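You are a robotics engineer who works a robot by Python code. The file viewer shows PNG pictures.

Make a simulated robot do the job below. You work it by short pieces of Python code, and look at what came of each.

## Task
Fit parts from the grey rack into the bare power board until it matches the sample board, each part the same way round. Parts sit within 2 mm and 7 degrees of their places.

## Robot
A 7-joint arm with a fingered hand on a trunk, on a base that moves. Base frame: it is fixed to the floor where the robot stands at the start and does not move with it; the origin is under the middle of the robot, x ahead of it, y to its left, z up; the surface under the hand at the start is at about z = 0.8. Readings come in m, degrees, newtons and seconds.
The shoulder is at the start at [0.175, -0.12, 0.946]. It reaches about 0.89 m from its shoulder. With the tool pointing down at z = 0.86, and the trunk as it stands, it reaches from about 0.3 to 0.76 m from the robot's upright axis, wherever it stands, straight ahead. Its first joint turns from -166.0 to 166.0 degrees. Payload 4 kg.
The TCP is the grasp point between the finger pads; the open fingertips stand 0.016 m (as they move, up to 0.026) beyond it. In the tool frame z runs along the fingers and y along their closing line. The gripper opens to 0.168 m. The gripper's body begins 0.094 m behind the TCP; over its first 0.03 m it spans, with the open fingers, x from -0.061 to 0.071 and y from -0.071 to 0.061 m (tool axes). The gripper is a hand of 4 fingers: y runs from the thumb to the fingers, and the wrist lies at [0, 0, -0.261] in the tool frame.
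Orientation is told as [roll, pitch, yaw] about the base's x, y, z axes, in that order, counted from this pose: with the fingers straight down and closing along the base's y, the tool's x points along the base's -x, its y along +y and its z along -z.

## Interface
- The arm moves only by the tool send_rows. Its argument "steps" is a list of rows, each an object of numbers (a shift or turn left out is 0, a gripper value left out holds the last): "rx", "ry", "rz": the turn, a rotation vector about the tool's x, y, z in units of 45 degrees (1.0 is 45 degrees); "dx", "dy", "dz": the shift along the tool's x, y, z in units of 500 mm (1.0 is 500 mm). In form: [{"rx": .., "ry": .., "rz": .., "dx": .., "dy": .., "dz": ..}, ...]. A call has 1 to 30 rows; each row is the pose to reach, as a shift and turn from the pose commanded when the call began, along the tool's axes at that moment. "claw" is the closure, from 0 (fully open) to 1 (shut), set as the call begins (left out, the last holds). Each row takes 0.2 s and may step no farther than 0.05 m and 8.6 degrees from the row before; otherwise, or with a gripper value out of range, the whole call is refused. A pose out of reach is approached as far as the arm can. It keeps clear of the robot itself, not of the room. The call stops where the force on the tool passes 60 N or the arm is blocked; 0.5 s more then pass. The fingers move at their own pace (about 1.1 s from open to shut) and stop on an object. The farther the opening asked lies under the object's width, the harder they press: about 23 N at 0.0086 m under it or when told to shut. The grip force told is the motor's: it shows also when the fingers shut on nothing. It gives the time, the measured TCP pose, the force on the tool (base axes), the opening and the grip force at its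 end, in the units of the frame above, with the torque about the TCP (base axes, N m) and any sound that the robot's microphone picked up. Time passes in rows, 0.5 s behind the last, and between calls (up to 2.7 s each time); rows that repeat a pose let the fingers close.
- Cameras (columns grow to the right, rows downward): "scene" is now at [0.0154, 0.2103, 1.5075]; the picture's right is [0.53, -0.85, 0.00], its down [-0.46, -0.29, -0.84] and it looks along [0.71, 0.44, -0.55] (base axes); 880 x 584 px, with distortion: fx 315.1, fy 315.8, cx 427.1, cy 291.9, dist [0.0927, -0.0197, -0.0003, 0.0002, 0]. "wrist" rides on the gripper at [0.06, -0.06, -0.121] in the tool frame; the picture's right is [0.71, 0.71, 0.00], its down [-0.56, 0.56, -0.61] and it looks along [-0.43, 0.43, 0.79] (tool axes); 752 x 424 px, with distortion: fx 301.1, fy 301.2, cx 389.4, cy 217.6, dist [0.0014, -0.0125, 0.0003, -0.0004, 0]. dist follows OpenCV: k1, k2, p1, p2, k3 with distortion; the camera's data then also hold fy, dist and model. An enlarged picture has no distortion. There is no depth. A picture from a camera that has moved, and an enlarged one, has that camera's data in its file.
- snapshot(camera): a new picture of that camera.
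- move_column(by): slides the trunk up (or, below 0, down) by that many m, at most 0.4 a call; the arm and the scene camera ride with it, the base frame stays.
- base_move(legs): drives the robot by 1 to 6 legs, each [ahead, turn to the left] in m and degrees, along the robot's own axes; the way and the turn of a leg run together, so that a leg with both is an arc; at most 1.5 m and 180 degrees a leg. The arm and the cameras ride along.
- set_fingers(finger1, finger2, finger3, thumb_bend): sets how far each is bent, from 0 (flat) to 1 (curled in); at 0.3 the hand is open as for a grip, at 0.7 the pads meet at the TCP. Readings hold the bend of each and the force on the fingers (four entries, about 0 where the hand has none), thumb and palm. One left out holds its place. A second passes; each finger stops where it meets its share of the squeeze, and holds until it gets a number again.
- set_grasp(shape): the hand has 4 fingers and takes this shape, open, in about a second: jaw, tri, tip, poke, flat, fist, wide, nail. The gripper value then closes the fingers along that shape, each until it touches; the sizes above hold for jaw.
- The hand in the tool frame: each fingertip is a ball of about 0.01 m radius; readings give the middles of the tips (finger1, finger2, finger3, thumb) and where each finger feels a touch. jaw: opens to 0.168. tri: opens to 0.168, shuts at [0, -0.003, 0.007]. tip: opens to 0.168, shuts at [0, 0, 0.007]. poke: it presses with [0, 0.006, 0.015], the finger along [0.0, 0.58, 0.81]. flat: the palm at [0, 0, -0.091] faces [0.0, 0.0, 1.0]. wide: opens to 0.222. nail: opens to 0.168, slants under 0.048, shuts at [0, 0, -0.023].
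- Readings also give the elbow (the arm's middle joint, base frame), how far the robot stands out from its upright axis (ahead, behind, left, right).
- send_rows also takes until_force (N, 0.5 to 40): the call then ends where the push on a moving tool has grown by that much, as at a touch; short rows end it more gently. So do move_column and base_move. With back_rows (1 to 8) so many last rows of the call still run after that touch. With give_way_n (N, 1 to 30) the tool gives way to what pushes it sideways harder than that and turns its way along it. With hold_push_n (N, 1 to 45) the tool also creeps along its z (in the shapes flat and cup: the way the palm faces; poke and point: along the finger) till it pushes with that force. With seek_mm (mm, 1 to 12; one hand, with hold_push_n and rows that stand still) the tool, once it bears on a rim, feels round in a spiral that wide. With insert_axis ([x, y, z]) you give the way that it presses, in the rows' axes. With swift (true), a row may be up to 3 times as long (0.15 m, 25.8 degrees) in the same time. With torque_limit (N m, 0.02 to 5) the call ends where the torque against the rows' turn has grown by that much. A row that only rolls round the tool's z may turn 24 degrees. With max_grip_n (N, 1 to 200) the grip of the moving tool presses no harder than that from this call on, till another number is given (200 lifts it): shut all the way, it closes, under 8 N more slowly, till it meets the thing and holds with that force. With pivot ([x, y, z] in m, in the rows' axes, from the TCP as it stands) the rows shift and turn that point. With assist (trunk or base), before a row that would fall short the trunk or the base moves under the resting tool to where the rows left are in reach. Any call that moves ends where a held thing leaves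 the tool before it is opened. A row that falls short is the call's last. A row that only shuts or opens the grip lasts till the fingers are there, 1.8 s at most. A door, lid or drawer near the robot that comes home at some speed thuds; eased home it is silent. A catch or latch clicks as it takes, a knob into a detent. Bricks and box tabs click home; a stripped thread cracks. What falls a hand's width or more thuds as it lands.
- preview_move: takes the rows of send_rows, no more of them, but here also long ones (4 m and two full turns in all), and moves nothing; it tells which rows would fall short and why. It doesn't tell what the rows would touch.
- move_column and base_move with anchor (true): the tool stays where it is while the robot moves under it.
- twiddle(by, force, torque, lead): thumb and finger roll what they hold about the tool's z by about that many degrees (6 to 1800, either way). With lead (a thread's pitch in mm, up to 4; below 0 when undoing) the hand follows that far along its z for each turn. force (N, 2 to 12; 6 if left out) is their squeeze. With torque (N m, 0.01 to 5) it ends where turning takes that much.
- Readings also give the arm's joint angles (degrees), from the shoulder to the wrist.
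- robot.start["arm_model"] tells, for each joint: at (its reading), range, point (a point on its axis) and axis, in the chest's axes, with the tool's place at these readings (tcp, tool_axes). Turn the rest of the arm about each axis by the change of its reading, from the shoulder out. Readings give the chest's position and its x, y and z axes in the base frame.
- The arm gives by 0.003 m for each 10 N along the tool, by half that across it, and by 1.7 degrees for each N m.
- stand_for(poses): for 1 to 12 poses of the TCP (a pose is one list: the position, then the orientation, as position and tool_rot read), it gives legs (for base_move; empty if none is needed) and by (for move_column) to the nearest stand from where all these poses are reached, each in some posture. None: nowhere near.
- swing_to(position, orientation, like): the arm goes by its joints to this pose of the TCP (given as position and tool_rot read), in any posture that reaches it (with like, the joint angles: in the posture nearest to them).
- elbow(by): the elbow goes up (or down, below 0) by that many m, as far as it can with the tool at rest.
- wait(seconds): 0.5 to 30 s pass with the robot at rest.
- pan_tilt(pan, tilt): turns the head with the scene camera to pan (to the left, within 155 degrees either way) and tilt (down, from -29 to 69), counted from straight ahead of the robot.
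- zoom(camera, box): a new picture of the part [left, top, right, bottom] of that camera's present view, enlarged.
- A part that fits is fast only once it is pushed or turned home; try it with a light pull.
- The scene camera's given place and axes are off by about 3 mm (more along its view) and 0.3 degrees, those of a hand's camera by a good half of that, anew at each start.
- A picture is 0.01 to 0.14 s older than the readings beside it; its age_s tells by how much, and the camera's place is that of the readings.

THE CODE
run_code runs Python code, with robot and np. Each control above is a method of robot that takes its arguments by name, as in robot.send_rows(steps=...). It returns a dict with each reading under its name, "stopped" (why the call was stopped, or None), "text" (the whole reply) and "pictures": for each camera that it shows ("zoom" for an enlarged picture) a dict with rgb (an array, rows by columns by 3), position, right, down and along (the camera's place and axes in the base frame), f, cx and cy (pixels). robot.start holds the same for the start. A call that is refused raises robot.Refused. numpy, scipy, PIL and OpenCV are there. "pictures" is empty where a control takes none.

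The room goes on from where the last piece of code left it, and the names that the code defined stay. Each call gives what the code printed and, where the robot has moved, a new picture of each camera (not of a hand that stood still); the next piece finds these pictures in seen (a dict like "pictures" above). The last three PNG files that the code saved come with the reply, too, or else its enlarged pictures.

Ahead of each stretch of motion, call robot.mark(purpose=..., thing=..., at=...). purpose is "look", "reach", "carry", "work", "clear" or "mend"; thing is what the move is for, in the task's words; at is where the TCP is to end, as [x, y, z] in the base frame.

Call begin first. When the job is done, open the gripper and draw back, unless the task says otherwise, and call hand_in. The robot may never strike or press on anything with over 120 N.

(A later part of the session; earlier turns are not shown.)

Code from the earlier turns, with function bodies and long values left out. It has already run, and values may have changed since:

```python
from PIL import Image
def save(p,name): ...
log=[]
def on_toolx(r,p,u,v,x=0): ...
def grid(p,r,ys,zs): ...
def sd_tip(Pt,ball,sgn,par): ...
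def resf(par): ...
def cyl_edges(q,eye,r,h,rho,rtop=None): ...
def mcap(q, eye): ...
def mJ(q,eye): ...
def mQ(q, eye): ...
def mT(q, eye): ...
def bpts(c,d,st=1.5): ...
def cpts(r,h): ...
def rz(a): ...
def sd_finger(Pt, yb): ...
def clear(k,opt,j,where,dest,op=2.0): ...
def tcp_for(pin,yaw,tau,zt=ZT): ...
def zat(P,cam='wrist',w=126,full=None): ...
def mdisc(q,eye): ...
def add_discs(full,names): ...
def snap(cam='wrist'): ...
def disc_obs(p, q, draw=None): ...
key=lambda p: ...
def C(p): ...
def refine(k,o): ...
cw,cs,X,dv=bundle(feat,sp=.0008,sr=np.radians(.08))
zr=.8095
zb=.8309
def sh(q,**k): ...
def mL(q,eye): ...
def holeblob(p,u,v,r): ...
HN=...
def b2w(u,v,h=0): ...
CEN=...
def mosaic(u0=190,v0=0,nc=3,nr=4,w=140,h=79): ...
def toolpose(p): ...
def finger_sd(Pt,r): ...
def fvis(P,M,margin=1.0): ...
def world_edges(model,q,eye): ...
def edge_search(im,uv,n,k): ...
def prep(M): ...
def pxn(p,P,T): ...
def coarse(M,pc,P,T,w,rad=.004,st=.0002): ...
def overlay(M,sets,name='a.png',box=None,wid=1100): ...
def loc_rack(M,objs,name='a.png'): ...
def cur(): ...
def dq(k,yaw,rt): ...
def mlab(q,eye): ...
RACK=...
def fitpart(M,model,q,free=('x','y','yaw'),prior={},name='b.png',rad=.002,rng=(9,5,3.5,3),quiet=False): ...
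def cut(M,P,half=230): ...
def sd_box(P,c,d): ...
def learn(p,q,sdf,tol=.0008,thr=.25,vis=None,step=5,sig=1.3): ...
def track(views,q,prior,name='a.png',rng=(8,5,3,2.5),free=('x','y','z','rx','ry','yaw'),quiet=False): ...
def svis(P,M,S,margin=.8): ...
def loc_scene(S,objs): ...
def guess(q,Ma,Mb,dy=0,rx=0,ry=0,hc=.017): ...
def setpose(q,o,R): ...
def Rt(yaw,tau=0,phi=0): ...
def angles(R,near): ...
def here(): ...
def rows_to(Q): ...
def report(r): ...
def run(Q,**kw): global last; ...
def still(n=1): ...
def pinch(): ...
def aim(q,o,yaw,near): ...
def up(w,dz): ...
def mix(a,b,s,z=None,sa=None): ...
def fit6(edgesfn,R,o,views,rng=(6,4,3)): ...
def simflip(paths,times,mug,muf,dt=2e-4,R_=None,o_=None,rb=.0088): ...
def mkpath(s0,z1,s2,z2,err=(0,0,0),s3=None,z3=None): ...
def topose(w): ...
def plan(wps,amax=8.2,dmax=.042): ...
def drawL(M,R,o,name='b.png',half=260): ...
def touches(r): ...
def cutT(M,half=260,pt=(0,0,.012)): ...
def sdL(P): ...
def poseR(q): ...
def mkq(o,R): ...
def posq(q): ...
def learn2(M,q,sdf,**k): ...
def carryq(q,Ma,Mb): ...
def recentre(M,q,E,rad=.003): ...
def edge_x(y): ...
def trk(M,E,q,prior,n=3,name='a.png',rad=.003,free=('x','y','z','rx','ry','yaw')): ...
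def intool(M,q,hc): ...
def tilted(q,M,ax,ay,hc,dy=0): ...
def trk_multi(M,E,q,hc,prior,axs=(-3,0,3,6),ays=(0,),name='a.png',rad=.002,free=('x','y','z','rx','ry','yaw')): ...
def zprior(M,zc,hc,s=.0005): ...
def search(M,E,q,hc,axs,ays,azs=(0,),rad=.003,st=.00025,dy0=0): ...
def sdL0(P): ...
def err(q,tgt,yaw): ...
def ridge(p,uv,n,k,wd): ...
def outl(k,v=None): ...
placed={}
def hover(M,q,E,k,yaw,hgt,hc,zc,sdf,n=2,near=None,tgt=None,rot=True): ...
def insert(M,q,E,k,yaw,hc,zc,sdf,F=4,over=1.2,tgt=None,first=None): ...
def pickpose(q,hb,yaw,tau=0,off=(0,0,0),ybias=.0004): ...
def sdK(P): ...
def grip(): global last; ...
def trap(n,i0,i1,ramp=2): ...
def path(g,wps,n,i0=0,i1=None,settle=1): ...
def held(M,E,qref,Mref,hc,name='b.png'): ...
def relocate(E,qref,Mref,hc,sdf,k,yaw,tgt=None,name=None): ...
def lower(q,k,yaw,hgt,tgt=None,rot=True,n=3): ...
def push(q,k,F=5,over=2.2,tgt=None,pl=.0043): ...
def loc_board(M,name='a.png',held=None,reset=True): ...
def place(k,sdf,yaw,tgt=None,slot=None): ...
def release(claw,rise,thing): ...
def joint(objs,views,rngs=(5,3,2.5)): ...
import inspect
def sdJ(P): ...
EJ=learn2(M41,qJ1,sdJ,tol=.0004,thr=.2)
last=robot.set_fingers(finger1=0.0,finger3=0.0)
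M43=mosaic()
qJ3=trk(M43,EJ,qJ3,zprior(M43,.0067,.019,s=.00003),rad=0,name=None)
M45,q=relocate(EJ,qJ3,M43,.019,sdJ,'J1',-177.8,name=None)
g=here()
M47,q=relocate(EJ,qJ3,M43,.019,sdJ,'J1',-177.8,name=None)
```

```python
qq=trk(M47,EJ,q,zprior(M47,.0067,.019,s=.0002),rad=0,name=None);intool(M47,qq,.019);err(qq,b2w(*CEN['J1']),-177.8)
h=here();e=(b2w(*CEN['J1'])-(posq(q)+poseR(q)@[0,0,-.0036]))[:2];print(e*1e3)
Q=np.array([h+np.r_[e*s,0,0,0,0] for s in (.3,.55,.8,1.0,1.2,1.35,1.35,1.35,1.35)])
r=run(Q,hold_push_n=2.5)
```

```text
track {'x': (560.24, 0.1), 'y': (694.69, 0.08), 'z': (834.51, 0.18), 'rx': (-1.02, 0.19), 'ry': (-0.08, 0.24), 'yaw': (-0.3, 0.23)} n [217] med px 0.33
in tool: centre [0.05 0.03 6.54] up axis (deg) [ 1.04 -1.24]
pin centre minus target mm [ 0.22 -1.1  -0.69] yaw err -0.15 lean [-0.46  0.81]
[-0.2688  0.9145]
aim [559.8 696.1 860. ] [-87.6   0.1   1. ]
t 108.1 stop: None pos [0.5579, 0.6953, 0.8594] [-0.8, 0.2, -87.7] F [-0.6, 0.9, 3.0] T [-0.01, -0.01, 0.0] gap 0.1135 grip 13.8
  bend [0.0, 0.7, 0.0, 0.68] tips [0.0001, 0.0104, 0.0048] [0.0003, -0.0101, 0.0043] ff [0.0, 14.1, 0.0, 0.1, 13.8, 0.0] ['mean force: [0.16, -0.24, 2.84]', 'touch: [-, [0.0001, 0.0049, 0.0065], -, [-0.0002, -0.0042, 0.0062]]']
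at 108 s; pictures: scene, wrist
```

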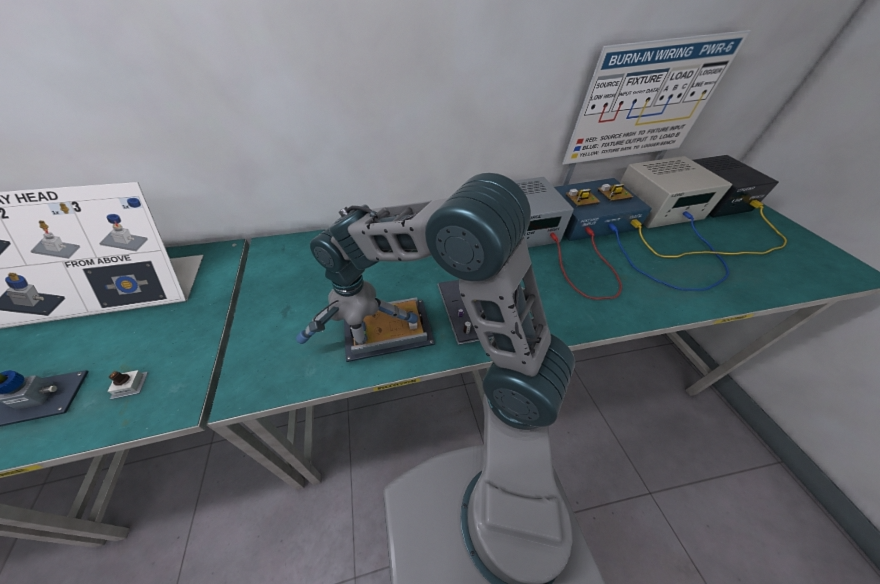

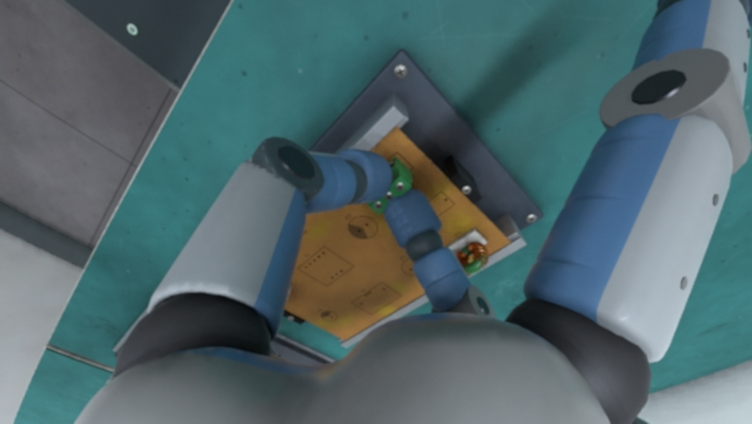

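```python
M48,q=relocate(EJ,qJ3,M43,.019,sdJ,'J1',-177.8,name=None)
print(last['text'])
```

```text
board: rot [-0.02  0.1  -0.1 ] sd at part [0.07 0.05 0.13] holes 12 / 13 lines 99 / 99 med px 0.04 TCP [559.51 695.75 859.6 ] [-87.52   0.19   0.77]
track {'x': (559.77, 0.03), 'y': (695.32, 0.04)} n [209] med px 0.63
  moved in hand [ 0.08 -0.48  0.  ]
pin centre minus target mm [-0.26 -0.39 -1.3 ] yaw err 0.12 lean [-0.42 -0.19]
  body over board 3.0
time: 108.1
position: [0.5579, 0.6953, 0.8594]
tool_rot: [-0.8, 0.2, -87.7]
ft_force: [-0.6, 0.9, 3.0]
mean force: [0.16, -0.24, 2.84]
ft_torque: [-0.01, -0.01, 0.0]
finger_gap: 0.1135
gripper_force: 13.8
shape: fingers
bend: [0.0, 0.7, 0.0, 0.68]
finger forces: [0.0, 14.1, 0.0, 0.1, 13.8, 0.0]
fingertips: [[0.127, 0.0004, -0.0148], [0.0001, 0.0104, 0.0048], [-0.126, 0.0, -0.0149], [0.0003, -0.0101, 0.0043]]
touch: [-, [0.0001, 0.0049, 0.0065], -, [-0.0002, -0.0042, 0.0062]]
joint angles: [21.4, -67.4, 18.8, 107.1, -1.3, 54.4, 46.4]
elbow: [0.3913, 0.5074, 1.2617]
joints allow a turn about the tool's z of: [130.0, -220.0]
trunk travel left (down, up): [-0.506, 0.084]
robot x, y, heading: [0.0982, 0.4717, 1.6]
stands out: [0.532, 0.255, 0.349, 0.267]
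chest position: [0.0972, 0.4733, 1.0222]
chest axes: [[0.9996, 0.0277, 0.0001], [-0.0277, 0.9996, 0.0], [-0.0001, 0.0, 1.0]]
head pan, tilt: [-12.1, 48.1]
at 108 s; pictures: b.png
```

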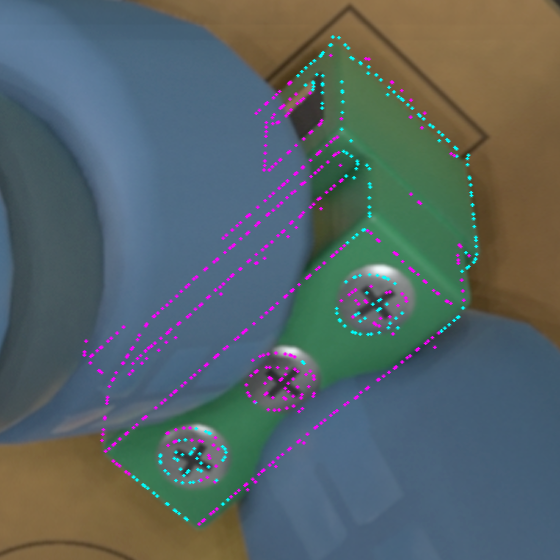

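```python
q0=carryq(qJ3,M43,M48)
qs=search(M48,EJ,q0,.019,np.arange(-2,2.1,1),np.arange(-6,6.1,1),rad=.0012,st=.0002)
qq=trk(M48,EJ,qs,zprior(M48,.0064,.019,s=.0003),rad=0,name='a.png');intool(M48,qq,.019);err(qq,b2w(*CEN['J1']),-177.8);print('body',(qq['z']-zb)*1e3)
save(np.hstack([cutT(M45,230),cutT(M48,230)]),'c.png')
save(zat(b2w(*CEN['J1'],8),cam='scene',w=50),'b.png')
```

```text
[(42.9, 0.0, 1.0, 0.0), (41.9, -1.0, 0.0, 0.0), (41.3, 0.0, 0.0, 0.0), (41.1, 0.0, -1.0, 0.0)]
track {'x': (559.7, 0.12), 'y': (695.11, 0.09), 'z': (834.54, 0.24), 'rx': (-3.76, 0.19), 'ry': (-0.8, 0.24), 'yaw': (-0.43, 0.23)} n [229] med px 0.3
in tool: centre [ 0.2  -0.1   6.08] up axis (deg) [ 2.81 -1.84]
pin centre minus target mm [-0.26 -0.82 -0.65] yaw err -0.29 lean [-1.19  2.57]
body 3.643276633312542
at 108 s; pictures: a.png, c.png, b.png
```

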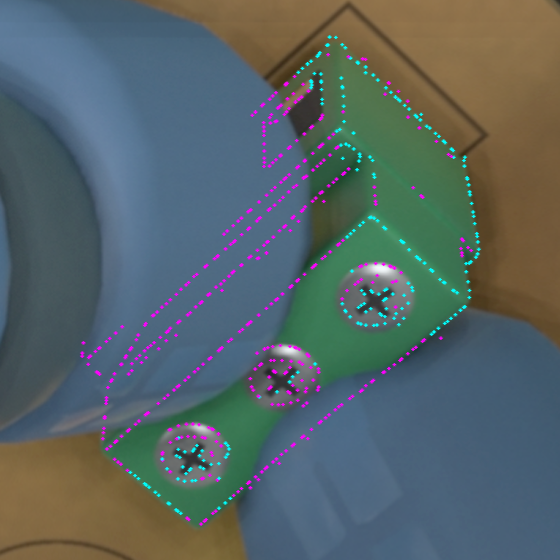

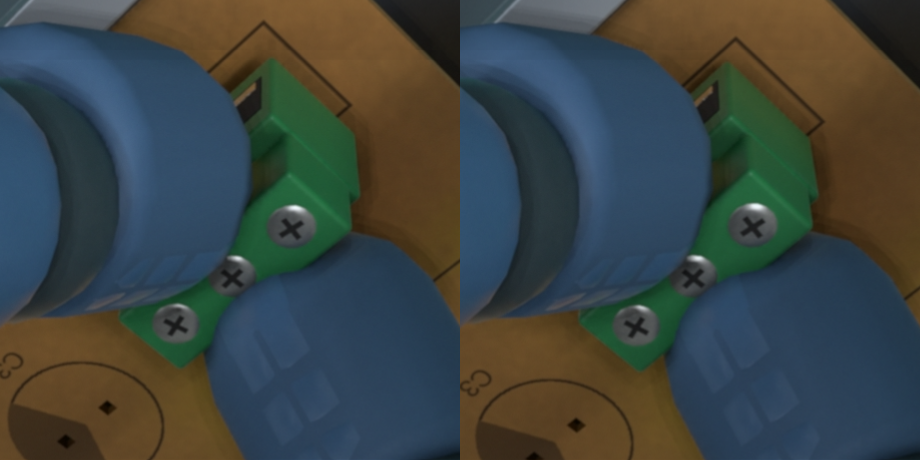

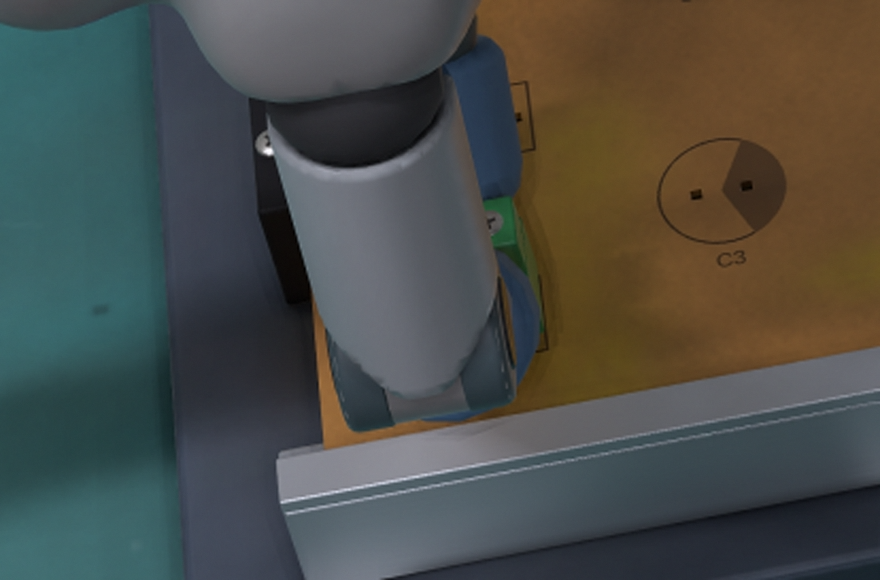

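```python
for r_ in log[-6:]: print(r_['time'],r_['joint angles'],r_['elbow'],r_['chest position'],r_['position'])
qJ4=trk(M48,EJ,qq,zprior(M48,.0059,.019,s=.0002),rad=0,name=None);intool(M48,qJ4,.019);err(qJ4,b2w(*CEN['J1']),-177.8);print('body',(qJ4['z']-zb)*1e3)
g=aim(qJ4,b2w(*CEN['J1'],5.8),-177.8,-87.8);print(g*[1e3,1e3,1e3,1,1,1])
h=here()
r=run(np.array([up(h,.002),mix(up(h,.0035),up(g,.0012),.6),up(g,.0012),g,g]))
```

```text
96.9 [51.5, -63.1, 26.3, 100.2, 0.2, 53.4, -168.9] [0.4096, 0.3835, 1.2404] [0.0973, 0.4733, 1.0223] [0.653, 0.4395, 0.8392]
103.0 [20.8, -66.6, 19.0, 105.3, -1.7, 56.8, 46.4] [0.3941, 0.509, 1.261] [0.0973, 0.4733, 1.0222] [0.5597, 0.6981, 0.8662]
103.8 [21.3, -67.3, 18.7, 106.6, -1.3, 55.1, 46.3] [0.3897, 0.5046, 1.2592] [0.0975, 0.4734, 1.0222] [0.5595, 0.6958, 0.862]
105.4 [21.4, -67.5, 18.7, 107.1, -1.3, 54.6, 46.4] [0.3897, 0.5046, 1.2592] [0.0973, 0.4733, 1.0222] [0.5583, 0.6957, 0.8599]
106.1 [21.5, -67.4, 18.8, 107.0, -1.3, 54.6, 46.2] [0.3913, 0.5074, 1.2617] [0.0974, 0.4734, 1.0222] [0.5595, 0.6946, 0.859]
108.1 [21.4, -67.4, 18.8, 107.1, -1.3, 54.4, 46.4] [0.3913, 0.5074, 1.2617] [0.0972, 0.4733, 1.0222] [0.5579, 0.6953, 0.8594]
track {'x': (559.6, 0.11), 'y': (695.18, 0.08), 'z': (834.84, 0.18), 'rx': (-3.99, 0.18), 'ry': (-0.94, 0.23), 'yaw': (-0.45, 0.22)} n [230] med px 0.27
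in tool: centre [ 0.36 -0.25  5.79] up axis (deg) [ 3.04 -1.97]
pin centre minus target mm [-0.36 -0.76 -0.35] yaw err -0.3 lean [-1.32  2.8 ]
body 3.944111237432435
[560.5431 695.0933 861.4462 -87.3035   2.9887   2.1721]
aim [560.5 695.1 861.4] [-87.3   3.    2.2]
t 109.3 stop: None pos [0.559, 0.6967, 0.8596] [-2.0, 3.1, -87.8] F [0.2, 0.1, 0.5] T [-0.03, -0.01, 0.02] gap 0.1135 grip 13.5
  bend [0.0, 0.7, 0.0, 0.68] tips [0.0001, 0.0104, 0.0048] [0.0003, -0.0101, 0.0043] ff [0.0, 13.2, 0.0, 0.0, 13.4, 0.0] ['touch: [-, [-0.0007, 0.0049, 0.0065], -, [0.0001, -0.0032, 0.0066]]']
at 109 s; pictures: scene, wrist
```

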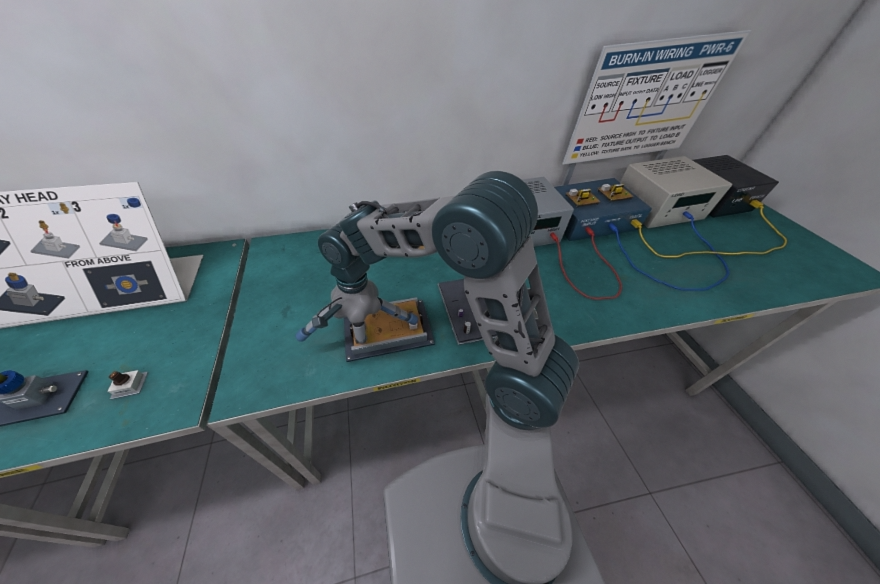

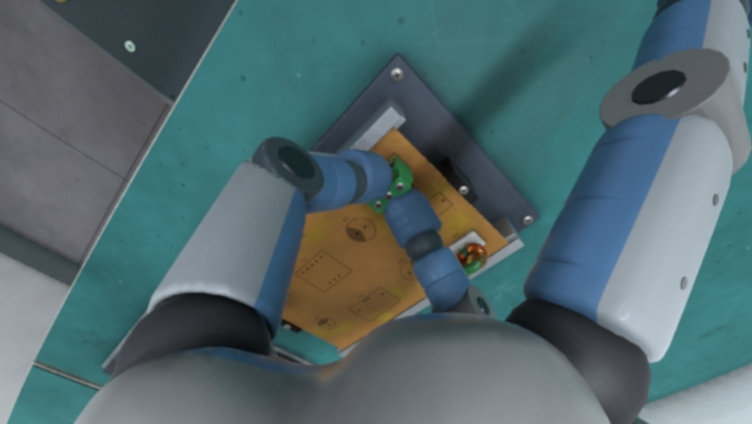

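```python
def reloc2(E,qref,Mref,hc,sdf,k,yaw,zc,tgt=None,s=.00005,name='b.png'):
    M=mosaic();dv[key(M)]=np.zeros(6);q0=carryq(qref,Mref,M);loc_board(M,held=(sdf,q0),name=None);q0=carryq(qref,Mref,M)
    q=trk(M,E,q0,zprior(M,zc,hc,s=s),rad=0,name=name);intool(M,q,hc);err(q,b2w(*(tgt or CEN[k])),yaw);print('  body over board',round((posq(q)[2]-zb)*1e3,2));return M,q
M49,q=reloc2(EJ,qJ4,M48,.019,sdJ,'J1',-177.8,.0060)
print(last['joint angles'])
```

```text
board: rot [-0.08  0.1  -0.21] sd at part [0.07 0.05 0.13] holes 13 / 13 lines 94 / 94 med px 0.24 TCP [560.27 695.88 860.59] [-87.61   3.04   1.98]
track {'x': (559.61, 0.08), 'y': (697.29, 0.06), 'z': (835.65, 0.05), 'rx': (2.45, 0.19), 'ry': (0.49, 0.23), 'yaw': (0.34, 0.22)} n [228] med px 0.4
in tool: centre [ 0.3  -0.26  5.99] up axis (deg) [ 0.57 -1.58]
pin centre minus target mm [-0.49  1.74  0.45] yaw err -0.04 lean [ 0.5  -2.45]
  body over board 4.75
[22.8, -66.1, 18.6, 107.3, -6.0, 53.3, 47.5]
at 109 s; pictures: b.png
```

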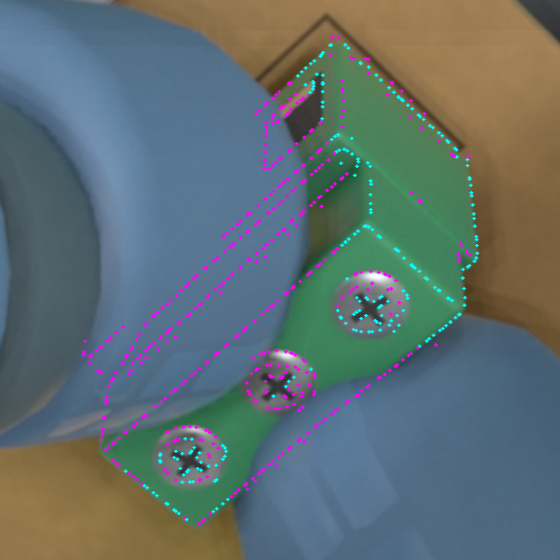

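```python
qJ5=q
g=aim(q,b2w(*CEN['J1'],5.4),-177.8,-87.8);print(g*[1e3,1e3,1e3,1,1,1])
h=here()
r=run(np.array([mix(up(h,.0015),up(g,.0015),.5),up(g,.001),g,g]))
```

```text
[560.5027 695.3937 861.279  -87.2436   0.5141   1.79  ]
aim [560.5 695.4 861.3] [-87.2   0.5   1.8]
t 110.1 stop: None pos [0.5583, 0.6948, 0.8622] [-1.7, 0.4, -87.3] F [0.2, -0.2, -0.1] T [0.01, 0.01, -0.01] gap 0.1135 grip 13.2
  bend [0.0, 0.7, 0.0, 0.68] tips [0.0001, 0.0104, 0.0048] [0.0003, -0.0101, 0.0043] ff [0.0, 13.3, 0.1, 0.0, 13.5, 0.0] ['touch: [-, [-0.0004, 0.0051, 0.0069], -, [0.0002, -0.0041, 0.0057]]']
at 110 s; pictures: scene, wrist
```

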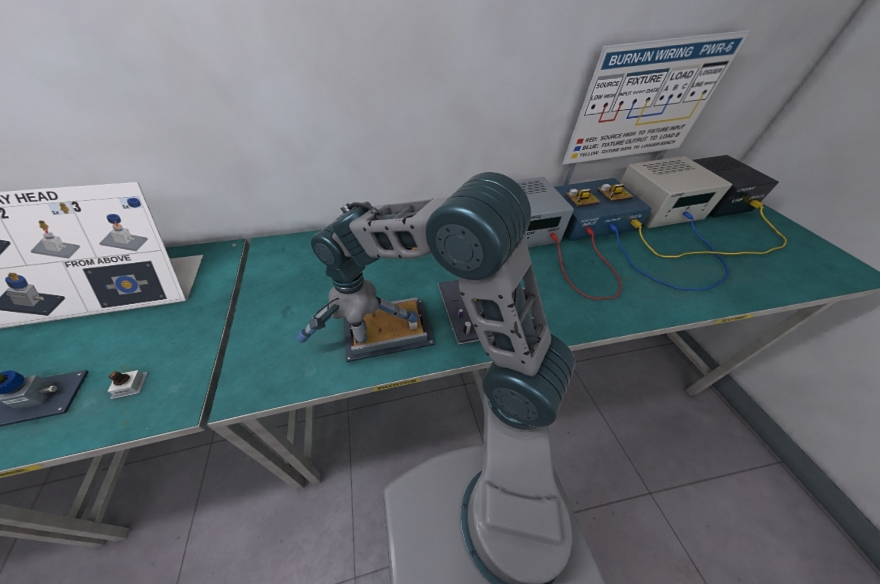

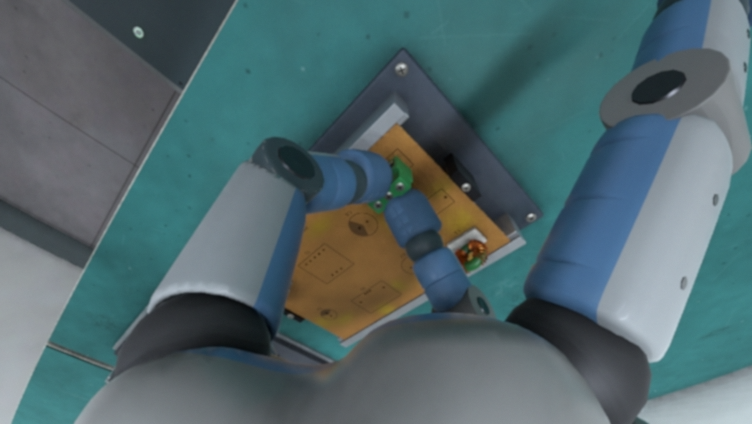

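```python
M50,q=reloc2(EJ,qJ5,M49,.019,sdJ,'J1',-177.8,.0061)
print(last['joint angles'])
```

```text
board: rot [-0.03  0.07 -0.2 ] sd at part [0.07 0.04 0.12] holes 14 / 14 lines 110 / 110 med px 0.24 TCP [560.32 694.97 862.18] [-87.25   0.5    1.72]
track {'x': (559.87, 0.08), 'y': (695.15, 0.05), 'z': (837.1, 0.05), 'rx': (-0.21, 0.18), 'ry': (0.01, 0.22), 'yaw': (-0.13, 0.22)} n [228] med px 0.3
in tool: centre [ 0.25 -0.21  6.09] up axis (deg) [ 0.78 -1.56]
pin centre minus target mm [-0.2 -0.6  1.9] yaw err 0.17 lean [0.14 0.28]
  body over board 6.2
[21.3, -66.3, 19.0, 106.4, -2.8, 55.6, 46.3]
at 110 s; pictures: b.png
```

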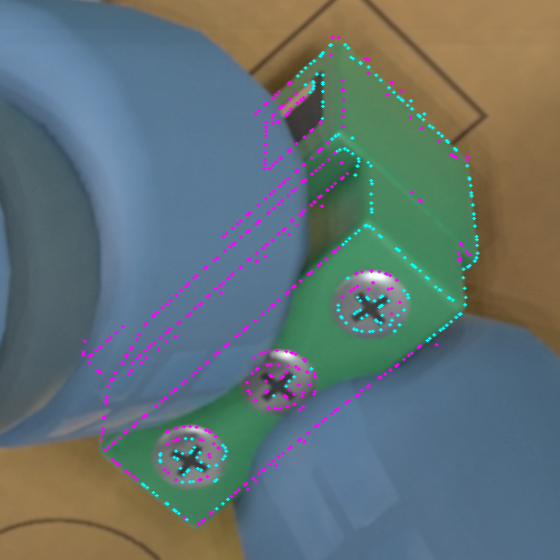

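```python
r=lower(q,'J1',-177.8,4.9,rot=False,n=2)
```

```text
rows 2 max step mm 0.7 deg 0.0
aim [560.5 695.5 860.9] [-87.2   0.5   1.8]
t 111.0 stop: None pos [0.5582, 0.6952, 0.8602] [-1.7, 0.4, -87.3] F [0.1, -0.7, 0.4] T [-0.05, 0.0, -0.01] gap 0.1135 grip 13.5
  bend [0.0, 0.7, 0.0, 0.68] tips [0.0001, 0.0104, 0.0048] [0.0003, -0.0101, 0.0043] ff [0.0, 13.2, 0.1, 0.0, 13.4, 0.0] ['touch: [-, [-0.0003, 0.0053, 0.0061], -, [-0.0001, -0.0033, 0.0066]]']
at 111 s; pictures: scene, wrist
```

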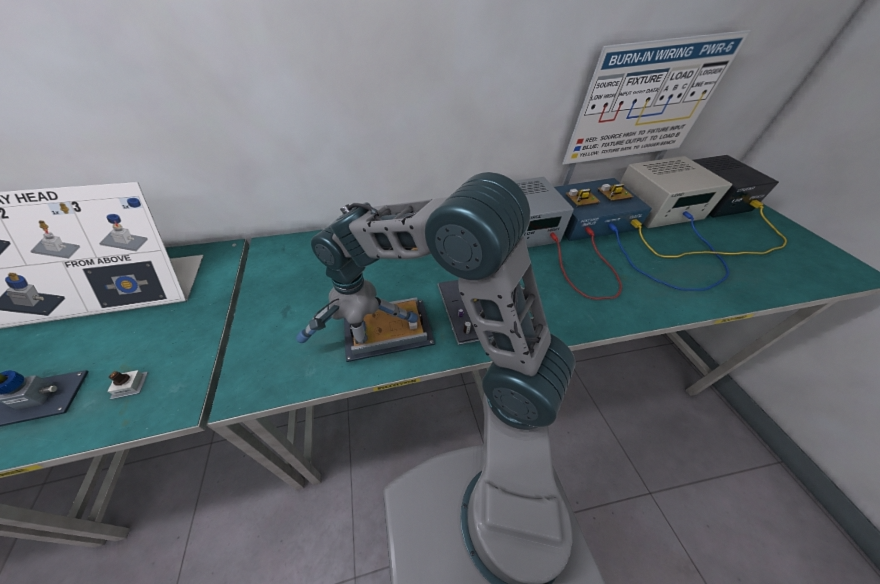

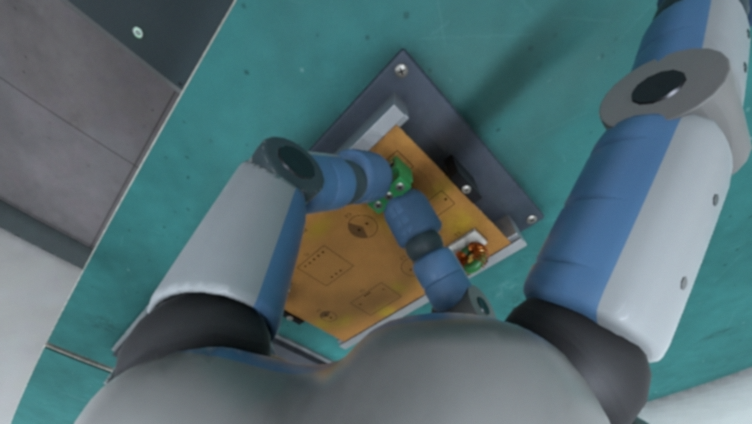

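```python
M51,q=reloc2(EJ,qJ5,M49,.019,sdJ,'J1',-177.8,.0061,name=None)
print(last['joint angles'])
```

```text
board: rot [-0.09  0.1  -0.21] sd at part [0.07 0.04 0.12] holes 13 / 13 lines 108 / 108 med px 0.24 TCP [560.27 695.23 860.46] [-87.24   0.52   1.73]
track {'x': (559.81, 0.08), 'y': (695.43, 0.05), 'z': (835.38, 0.05), 'rx': (-0.2, 0.18), 'ry': (-0.02, 0.22), 'yaw': (-0.14, 0.22)} n [229] med px 0.29
in tool: centre [ 0.25 -0.21  6.09] up axis (deg) [ 0.77 -1.59]
pin centre minus target mm [-0.25 -0.32  0.18] yaw err 0.16 lean [0.12 0.26]
  body over board 4.48
[21.3, -66.3, 19.2, 106.5, -2.8, 55.3, 46.3]
at 111 s; pictures: 883_zoom.png, 884_zoom.png, 885_zoom.png
```

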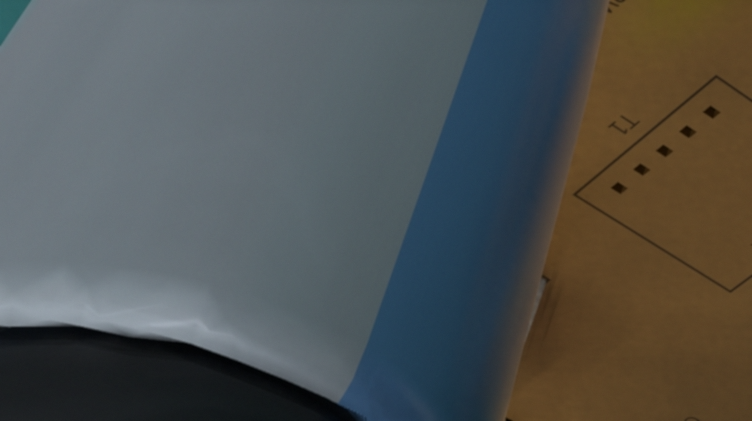

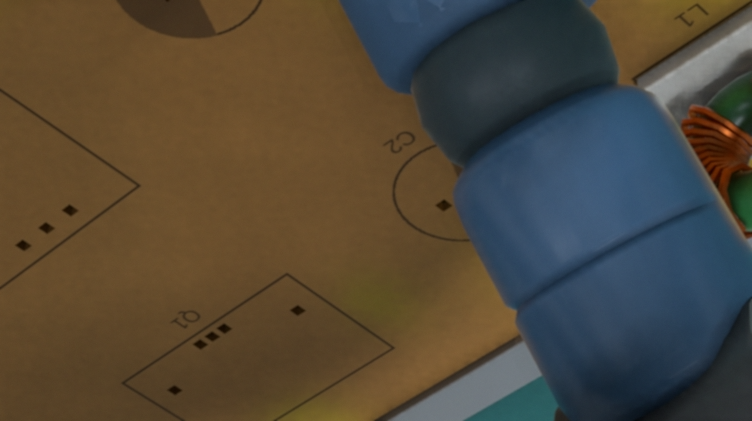

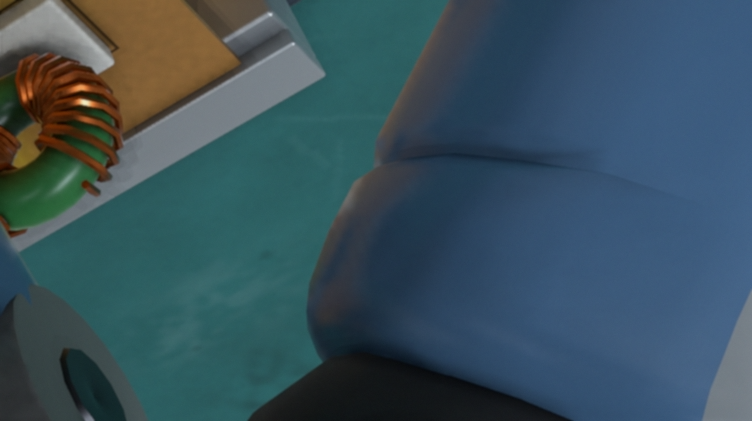

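```python
h=here();g0=h.copy();g0[:2]+=[.00027,.00035];g=up(g0,-.0066)
r=run(np.vstack([[g0,g0],[mix(g0,g,s) for s in np.linspace(0,1,7)[1:]]]),until_force=5)
```

```text
aim [560.5 695.6 853.9] [-87.2   0.5   1.8]
t 112.8 stop: None pos [0.5588, 0.6957, 0.8551] [-1.7, 0.6, -87.4] F [1.0, -0.1, 4.7] T [0.01, 0.02, -0.01] gap 0.1135 grip 14.8
  bend [0.0, 0.7, 0.0, 0.68] tips [0.0001, 0.0104, 0.0048] [0.0003, -0.0101, 0.0043] ff [0.0, 14.4, 0.0, 0.1, 15.4, 0.0] ['touch: [-, [0.0007, 0.005, 0.0057], -, [0.0002, -0.0037, 0.0059]]']
at 113 s; pictures: scene, wrist
```

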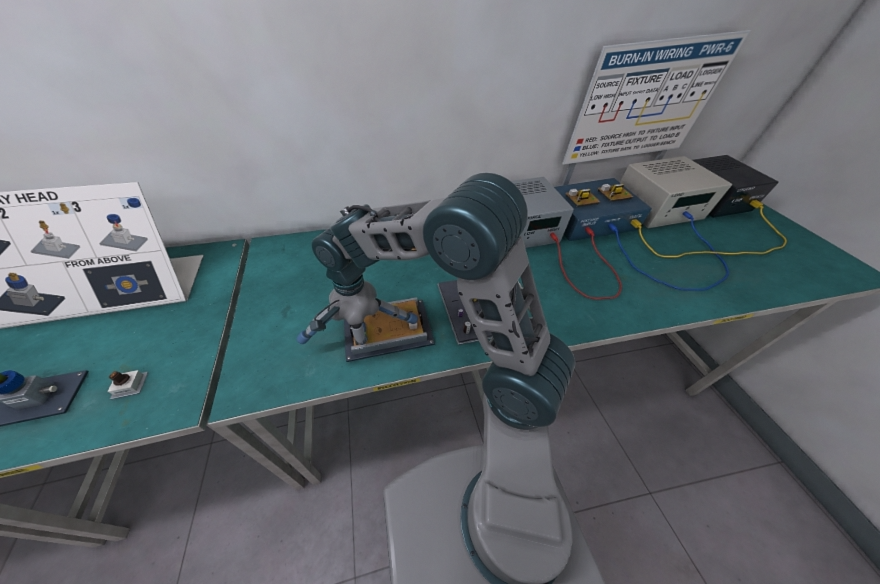

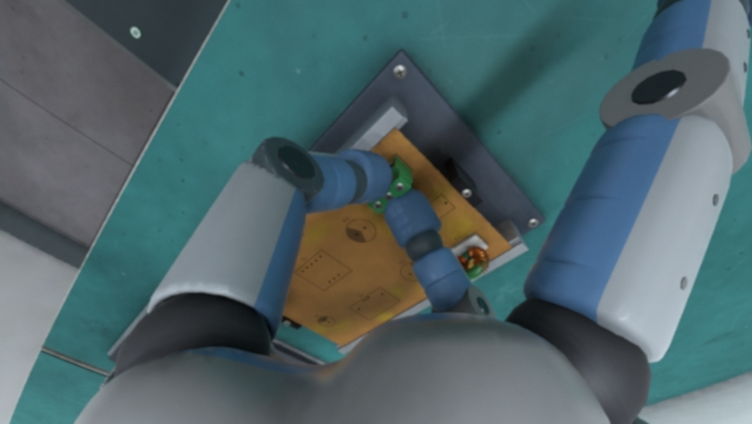

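```python
M52,q=reloc2(EJ,qJ5,M49,.019,sdJ,'J1',-177.8,.0060,s=.0002)
save(zat(b2w(*CEN['J1'],8),cam='scene',w=50),'c.png')
```

```text
board: rot [-0.07  0.13 -0.21] sd at part [0.07 0.05 0.12] holes 13 / 13 lines 95 / 95 med px 0.25 TCP [560.94 695.6  855.65] [-87.28   0.49   1.74]
track {'x': (560.8, 0.11), 'y': (695.51, 0.08), 'z': (830.8, 0.18), 'rx': (-0.67, 0.19), 'ry': (-0.88, 0.26), 'yaw': (-0.22, 0.22)} n [257] med px 0.45
in tool: centre [ 0.13 -0.19  5.86] up axis (deg) [ 1.28 -2.43]
pin centre minus target mm [ 0.79 -0.28 -4.4 ] yaw err 0.06 lean [-0.72  0.76]
  body over board -0.1
at 113 s; pictures: b.png, c.png
```

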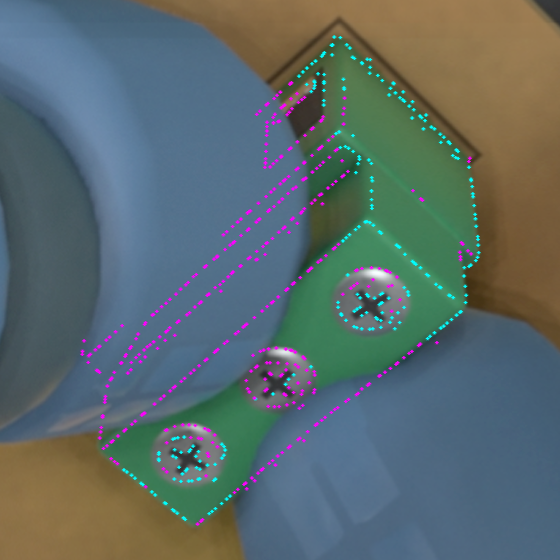

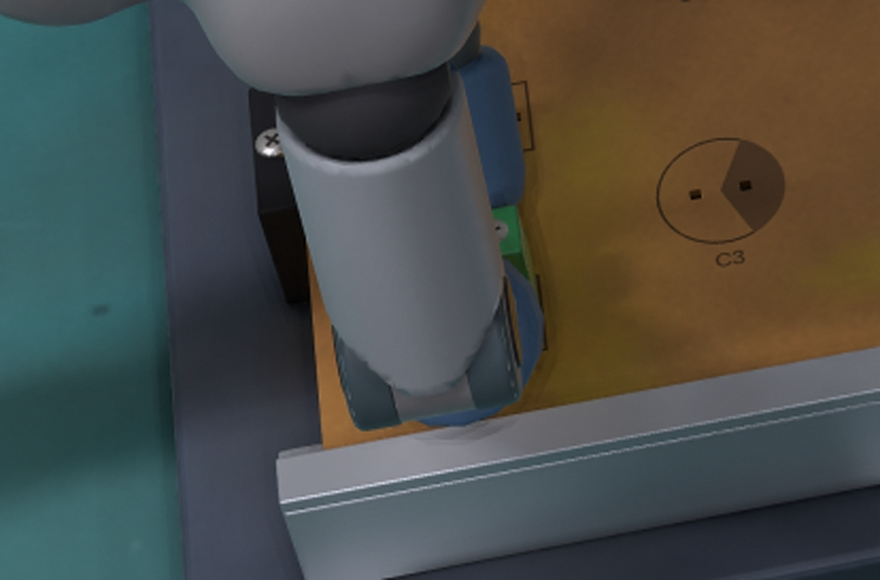

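```python
place('J1',sdJ,-177.8)
import types
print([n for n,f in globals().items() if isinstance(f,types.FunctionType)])
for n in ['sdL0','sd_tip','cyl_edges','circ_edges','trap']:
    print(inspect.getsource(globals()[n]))
print({k:v for k,v in HN.items()})
```

```text
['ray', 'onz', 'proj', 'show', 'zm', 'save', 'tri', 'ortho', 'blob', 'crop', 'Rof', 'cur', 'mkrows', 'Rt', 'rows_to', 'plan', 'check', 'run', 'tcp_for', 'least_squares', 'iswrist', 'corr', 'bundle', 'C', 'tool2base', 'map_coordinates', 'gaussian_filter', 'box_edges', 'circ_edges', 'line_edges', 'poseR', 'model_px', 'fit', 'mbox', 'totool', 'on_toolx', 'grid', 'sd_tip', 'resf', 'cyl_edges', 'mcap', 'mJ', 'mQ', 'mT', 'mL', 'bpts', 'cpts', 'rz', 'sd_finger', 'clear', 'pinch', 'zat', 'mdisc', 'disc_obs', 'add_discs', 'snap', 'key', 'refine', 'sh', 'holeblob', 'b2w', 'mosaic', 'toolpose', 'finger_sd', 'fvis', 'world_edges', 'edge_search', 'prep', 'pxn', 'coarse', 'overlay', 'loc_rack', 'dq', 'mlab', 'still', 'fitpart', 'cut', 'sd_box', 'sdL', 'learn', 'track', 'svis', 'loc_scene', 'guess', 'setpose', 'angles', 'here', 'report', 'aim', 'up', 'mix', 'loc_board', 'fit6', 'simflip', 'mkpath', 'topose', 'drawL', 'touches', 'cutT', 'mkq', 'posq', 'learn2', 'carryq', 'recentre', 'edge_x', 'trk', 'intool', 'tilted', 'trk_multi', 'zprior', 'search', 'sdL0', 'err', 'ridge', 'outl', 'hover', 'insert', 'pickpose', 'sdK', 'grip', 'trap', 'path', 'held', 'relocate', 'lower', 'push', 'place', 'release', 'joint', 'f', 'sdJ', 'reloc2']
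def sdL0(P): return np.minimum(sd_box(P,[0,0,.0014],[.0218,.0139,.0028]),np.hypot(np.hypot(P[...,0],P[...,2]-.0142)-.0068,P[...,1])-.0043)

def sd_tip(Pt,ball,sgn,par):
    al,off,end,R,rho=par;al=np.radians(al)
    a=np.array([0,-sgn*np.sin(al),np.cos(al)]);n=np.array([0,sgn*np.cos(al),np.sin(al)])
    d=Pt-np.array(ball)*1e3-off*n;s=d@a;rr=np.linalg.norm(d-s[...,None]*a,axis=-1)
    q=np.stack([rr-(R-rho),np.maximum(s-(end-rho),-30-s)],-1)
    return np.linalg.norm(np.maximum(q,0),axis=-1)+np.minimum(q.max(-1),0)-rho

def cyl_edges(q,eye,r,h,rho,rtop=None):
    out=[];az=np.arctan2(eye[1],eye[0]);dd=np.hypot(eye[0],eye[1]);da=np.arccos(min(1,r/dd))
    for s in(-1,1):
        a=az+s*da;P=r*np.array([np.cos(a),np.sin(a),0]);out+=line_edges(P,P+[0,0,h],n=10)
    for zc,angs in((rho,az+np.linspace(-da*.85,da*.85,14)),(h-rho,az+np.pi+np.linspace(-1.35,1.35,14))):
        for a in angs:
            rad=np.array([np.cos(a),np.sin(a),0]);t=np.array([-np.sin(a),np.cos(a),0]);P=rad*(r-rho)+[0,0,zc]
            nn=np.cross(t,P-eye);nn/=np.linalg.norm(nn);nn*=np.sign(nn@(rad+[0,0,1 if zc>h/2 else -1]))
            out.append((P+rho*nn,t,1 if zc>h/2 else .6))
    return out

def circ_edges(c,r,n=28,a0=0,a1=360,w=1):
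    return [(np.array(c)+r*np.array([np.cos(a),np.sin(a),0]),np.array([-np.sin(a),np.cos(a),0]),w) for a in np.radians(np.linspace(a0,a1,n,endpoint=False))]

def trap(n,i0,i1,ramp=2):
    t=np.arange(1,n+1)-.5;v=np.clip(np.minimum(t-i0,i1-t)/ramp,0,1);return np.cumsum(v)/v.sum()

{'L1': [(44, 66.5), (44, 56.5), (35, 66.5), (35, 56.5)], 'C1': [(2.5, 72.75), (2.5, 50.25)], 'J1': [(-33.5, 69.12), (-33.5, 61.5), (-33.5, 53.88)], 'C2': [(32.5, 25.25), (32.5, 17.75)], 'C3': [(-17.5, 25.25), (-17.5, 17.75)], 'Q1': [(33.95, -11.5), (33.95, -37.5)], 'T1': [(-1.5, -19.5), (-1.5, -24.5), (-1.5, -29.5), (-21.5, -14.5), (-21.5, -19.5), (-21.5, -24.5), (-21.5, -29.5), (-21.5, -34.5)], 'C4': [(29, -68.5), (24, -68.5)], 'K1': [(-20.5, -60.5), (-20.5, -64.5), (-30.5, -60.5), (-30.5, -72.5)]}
at 113 s; pictures: none, as the robot has not moved
```

```python
def sd_cyl(P,r,h):
    q=np.stack([np.hypot(P[...,0],P[...,1])-r,np.abs(P[...,2]-h/2)-h/2],-1);return np.linalg.norm(np.maximum(q,0),axis=-1)+np.minimum(q.max(-1),0)
def sdC4(P): return sd_cyl(P,.0065,.021)
def sdA(P): return sd_cyl(P,.009,.0307)
def sdC1(P): return sd_box(P,[0,0,.0105],[.026,.012,.021])
def sdT(P): return np.minimum(np.minimum(sd_box(P,[0,0,.0125],[.030,.0105,.025]),sd_box(P,[0,0,.00125],[.026,.026,.0025])),sd_box(P,[0,0,.0125],[.021,.023,.015]))
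def sdQ(P): return np.minimum(sd_box(P,[0,0,.0175],[.034,.014,.035]),sd_box(P,[0,-.0095,.011],[.010,.005,.022]))
_cl={}
def cloud(sdf):
    if sdf not in _cl:
        g=np.stack(np.meshgrid(np.arange(-.02,.0201,.001),np.arange(-.02,.0201,.001),np.arange(0,.0371,.001),indexing='ij'),-1).reshape(-1,3);d=sdf(g);_cl[sdf]=g[(d<=.0003)&(d>-.0008)]
    return _cl[sdf]
RSD=dict(C1=sdC1,T1=sdT,A=sdA,B=sdA,C4=sdC4,P=sdC4,J1=sdJ)
inrackQ=True
def obstacles(skip=()):
    O={}
    for k,(sdf,q) in placed.items(): O[k+'*']=cloud(sdf)@poseR(q).T+posq(q)
    for k,(m,q) in RACK.items():
        if k in RSD: O[k]=cloud(RSD[k])@rz(2.2).T+[q['x'],q['y'],zr]
    if inrackQ: O['Q1']=cloud(sdQ)@rz(2.2).T+[.5535,.3304,zr]
    O['board']=np.array([b2w(u,v,0) for u in np.arange(-58,59,4) for v in np.arange(-85,86,4)]+[b2w(u,v,2.5) for u in (-62,-56,56,62) for v in np.arange(-85,86,3)])
    return {k:v for k,v in O.items() if k not in skip}
IDLE={0:(126.5,-15),.05:(124.3,-12.6),.15:(114,-4.5)}
def clearance(w,yb,idle=.05,skip=(),zb_=.006,O=None,lim=25):
    R=Rt(*w[3:]);out={}
    for k,P in (O or obstacles(skip)).items():
        Pt=(P-w[:3])@R*1e3;Pp=Pt-[0,0,zb_*1e3];Pp[:,2]*=-1;d1=sd_finger(Pp,yb).min()
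        Pi=np.c_[np.abs(Pt[:,0]),Pt[:,1:]];A=np.array([IDLE[idle][0],0,IDLE[idle][1]]);B=np.array([55,0,-85.]);t=np.clip((Pi-A)@(B-A)/((B-A)@(B-A)),0,1);d2=(np.linalg.norm(Pi-A-t[:,None]*(B-A),axis=1)-12.5).min()
        if d1<lim: out[k+' pinch']=round(float(d1),1)
        if d2<lim: out[k+' idle']=round(float(d2),1)
    return out
qC4=RACK['C4'][1]
gC4=pickpose(qC4,.018,2.2)
print('pick open',clearance(gC4,20,skip=('C4',)),'\n shut',clearance(gC4,13,.15,skip=('C4',)))
w=np.r_[b2w(*CEN['C4'],18+6.8),-87.8,0,0]
print('place',clearance(w,13,0),'\n open',clearance(w,20,.05))
```

```text
pick open {} 
 shut {'Q1 pinch': 23.5, 'Q1 idle': 20.4}
place {'L1* idle': 6.1, 'K1* pinch': 12.3, 'board pinch': 4.7} 
 open {'L1* idle': 4.4, 'K1* pinch': 7.0, 'board pinch': 3.2, 'board idle': 24.9}
at 113 s; pictures: none, as the robot has not moved
```

```python
gC4=pickpose(qC4,.017,2.2,ybias=.0002)
r=release(0.885,.030,'terminal block J1')
robot.mark(purpose='reach',thing='blue capacitor C4',at=[float(v) for v in gC4[:3]])
Q=path(up(gC4,.022),[(3,.10,.898),(8,.55,.900),(13,.97,.880)],16,i0=0,i1=14)
print(min(min(clearance(w,19,skip=()).values(),default=99) for w in Q))
r=run(Q)
```

```text
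rows 4 max step mm 11.4 deg 0.0
aim [560.9 695.6 885.6] [-87.2   0.5   1.8]
t 114.9 stop: None pos [0.5598, 0.6951, 0.883] [-1.7, 0.7, -87.4] F [-1.1, 0.6, -0.4] T [0.01, -0.01, -0.01] gap 0.02 grip 0.0
  bend [0.04, 0.65, 0.03, 0.65] tips [0.0009, 0.0191, 0.0062] [-0.0003, -0.0193, 0.0072] ff [0.0, 0.1, 0.0, 0.0, 0.1, 0.0] []
rows 17 step mm 39.0 deg 7.5
12.5
aim [605.5 331.1 855.3] [2.2 0.  0. ]
t 118.6 stop: None pos [0.6046, 0.3311, 0.8533] [0.2, 0.2, 1.7] F [0.8, -0.1, -0.4] T [0.0, -0.02, 0.01] gap 0.02 grip 0.1
  bend [0.04, 0.65, 0.03, 0.65] tips [0.0009, 0.0191, 0.0062] [-0.0003, -0.0193, 0.0072] ff [0.0, 0.0, 0.1, 0.1, 0.0, 0.0] []
at 119 s; pictures: scene, wrist
```

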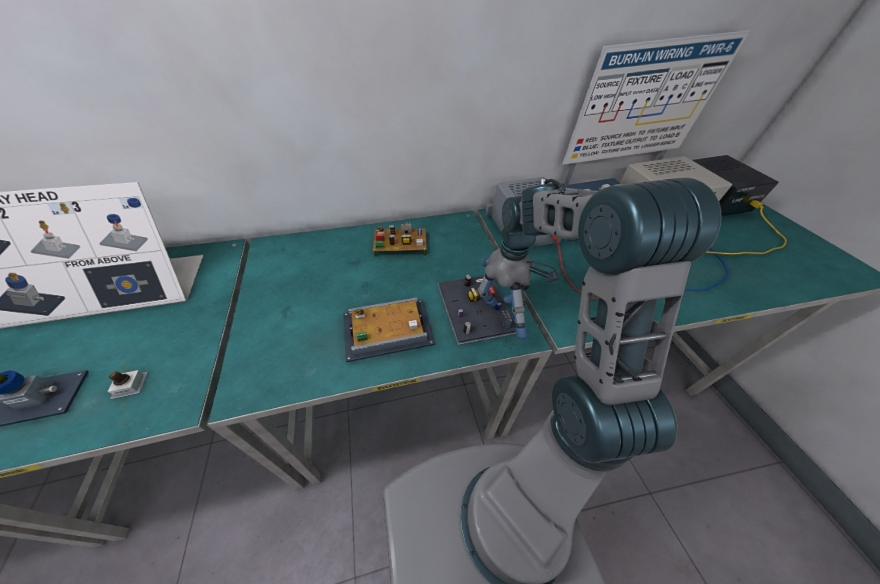

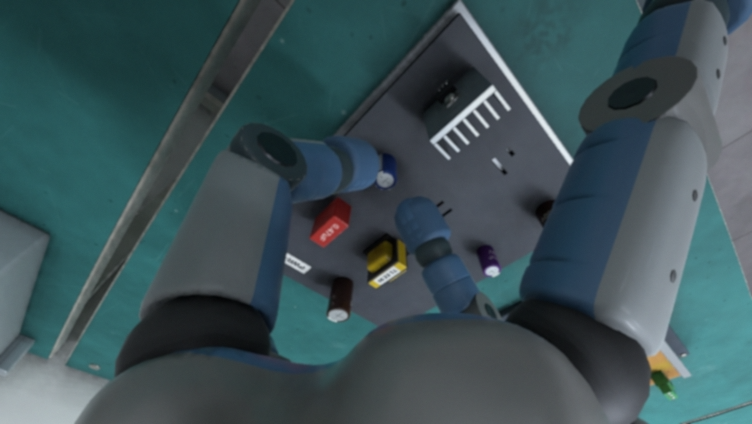

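```python
M53=mosaic();loc_rack(M53,[RACK[k] for k in RACK])
save(zat(b2w(-10,50,8),cam='scene',w=50),'c.png')
Image.fromarray(M53['rgb']).resize((1100,int(1100*M53['rgb'].shape[0]/M53['rgb'].shape[1]))).save('b.png')
```

```text
located: shift [0.08 0.46 1.92] rot [ 0.73 -0.03  0.24] sd [0.21 0.39 0.17] n 157 med px 0.64 TCP [602.29 330.19 855.74]
at 119 s; pictures: a.png, c.png, b.png
```

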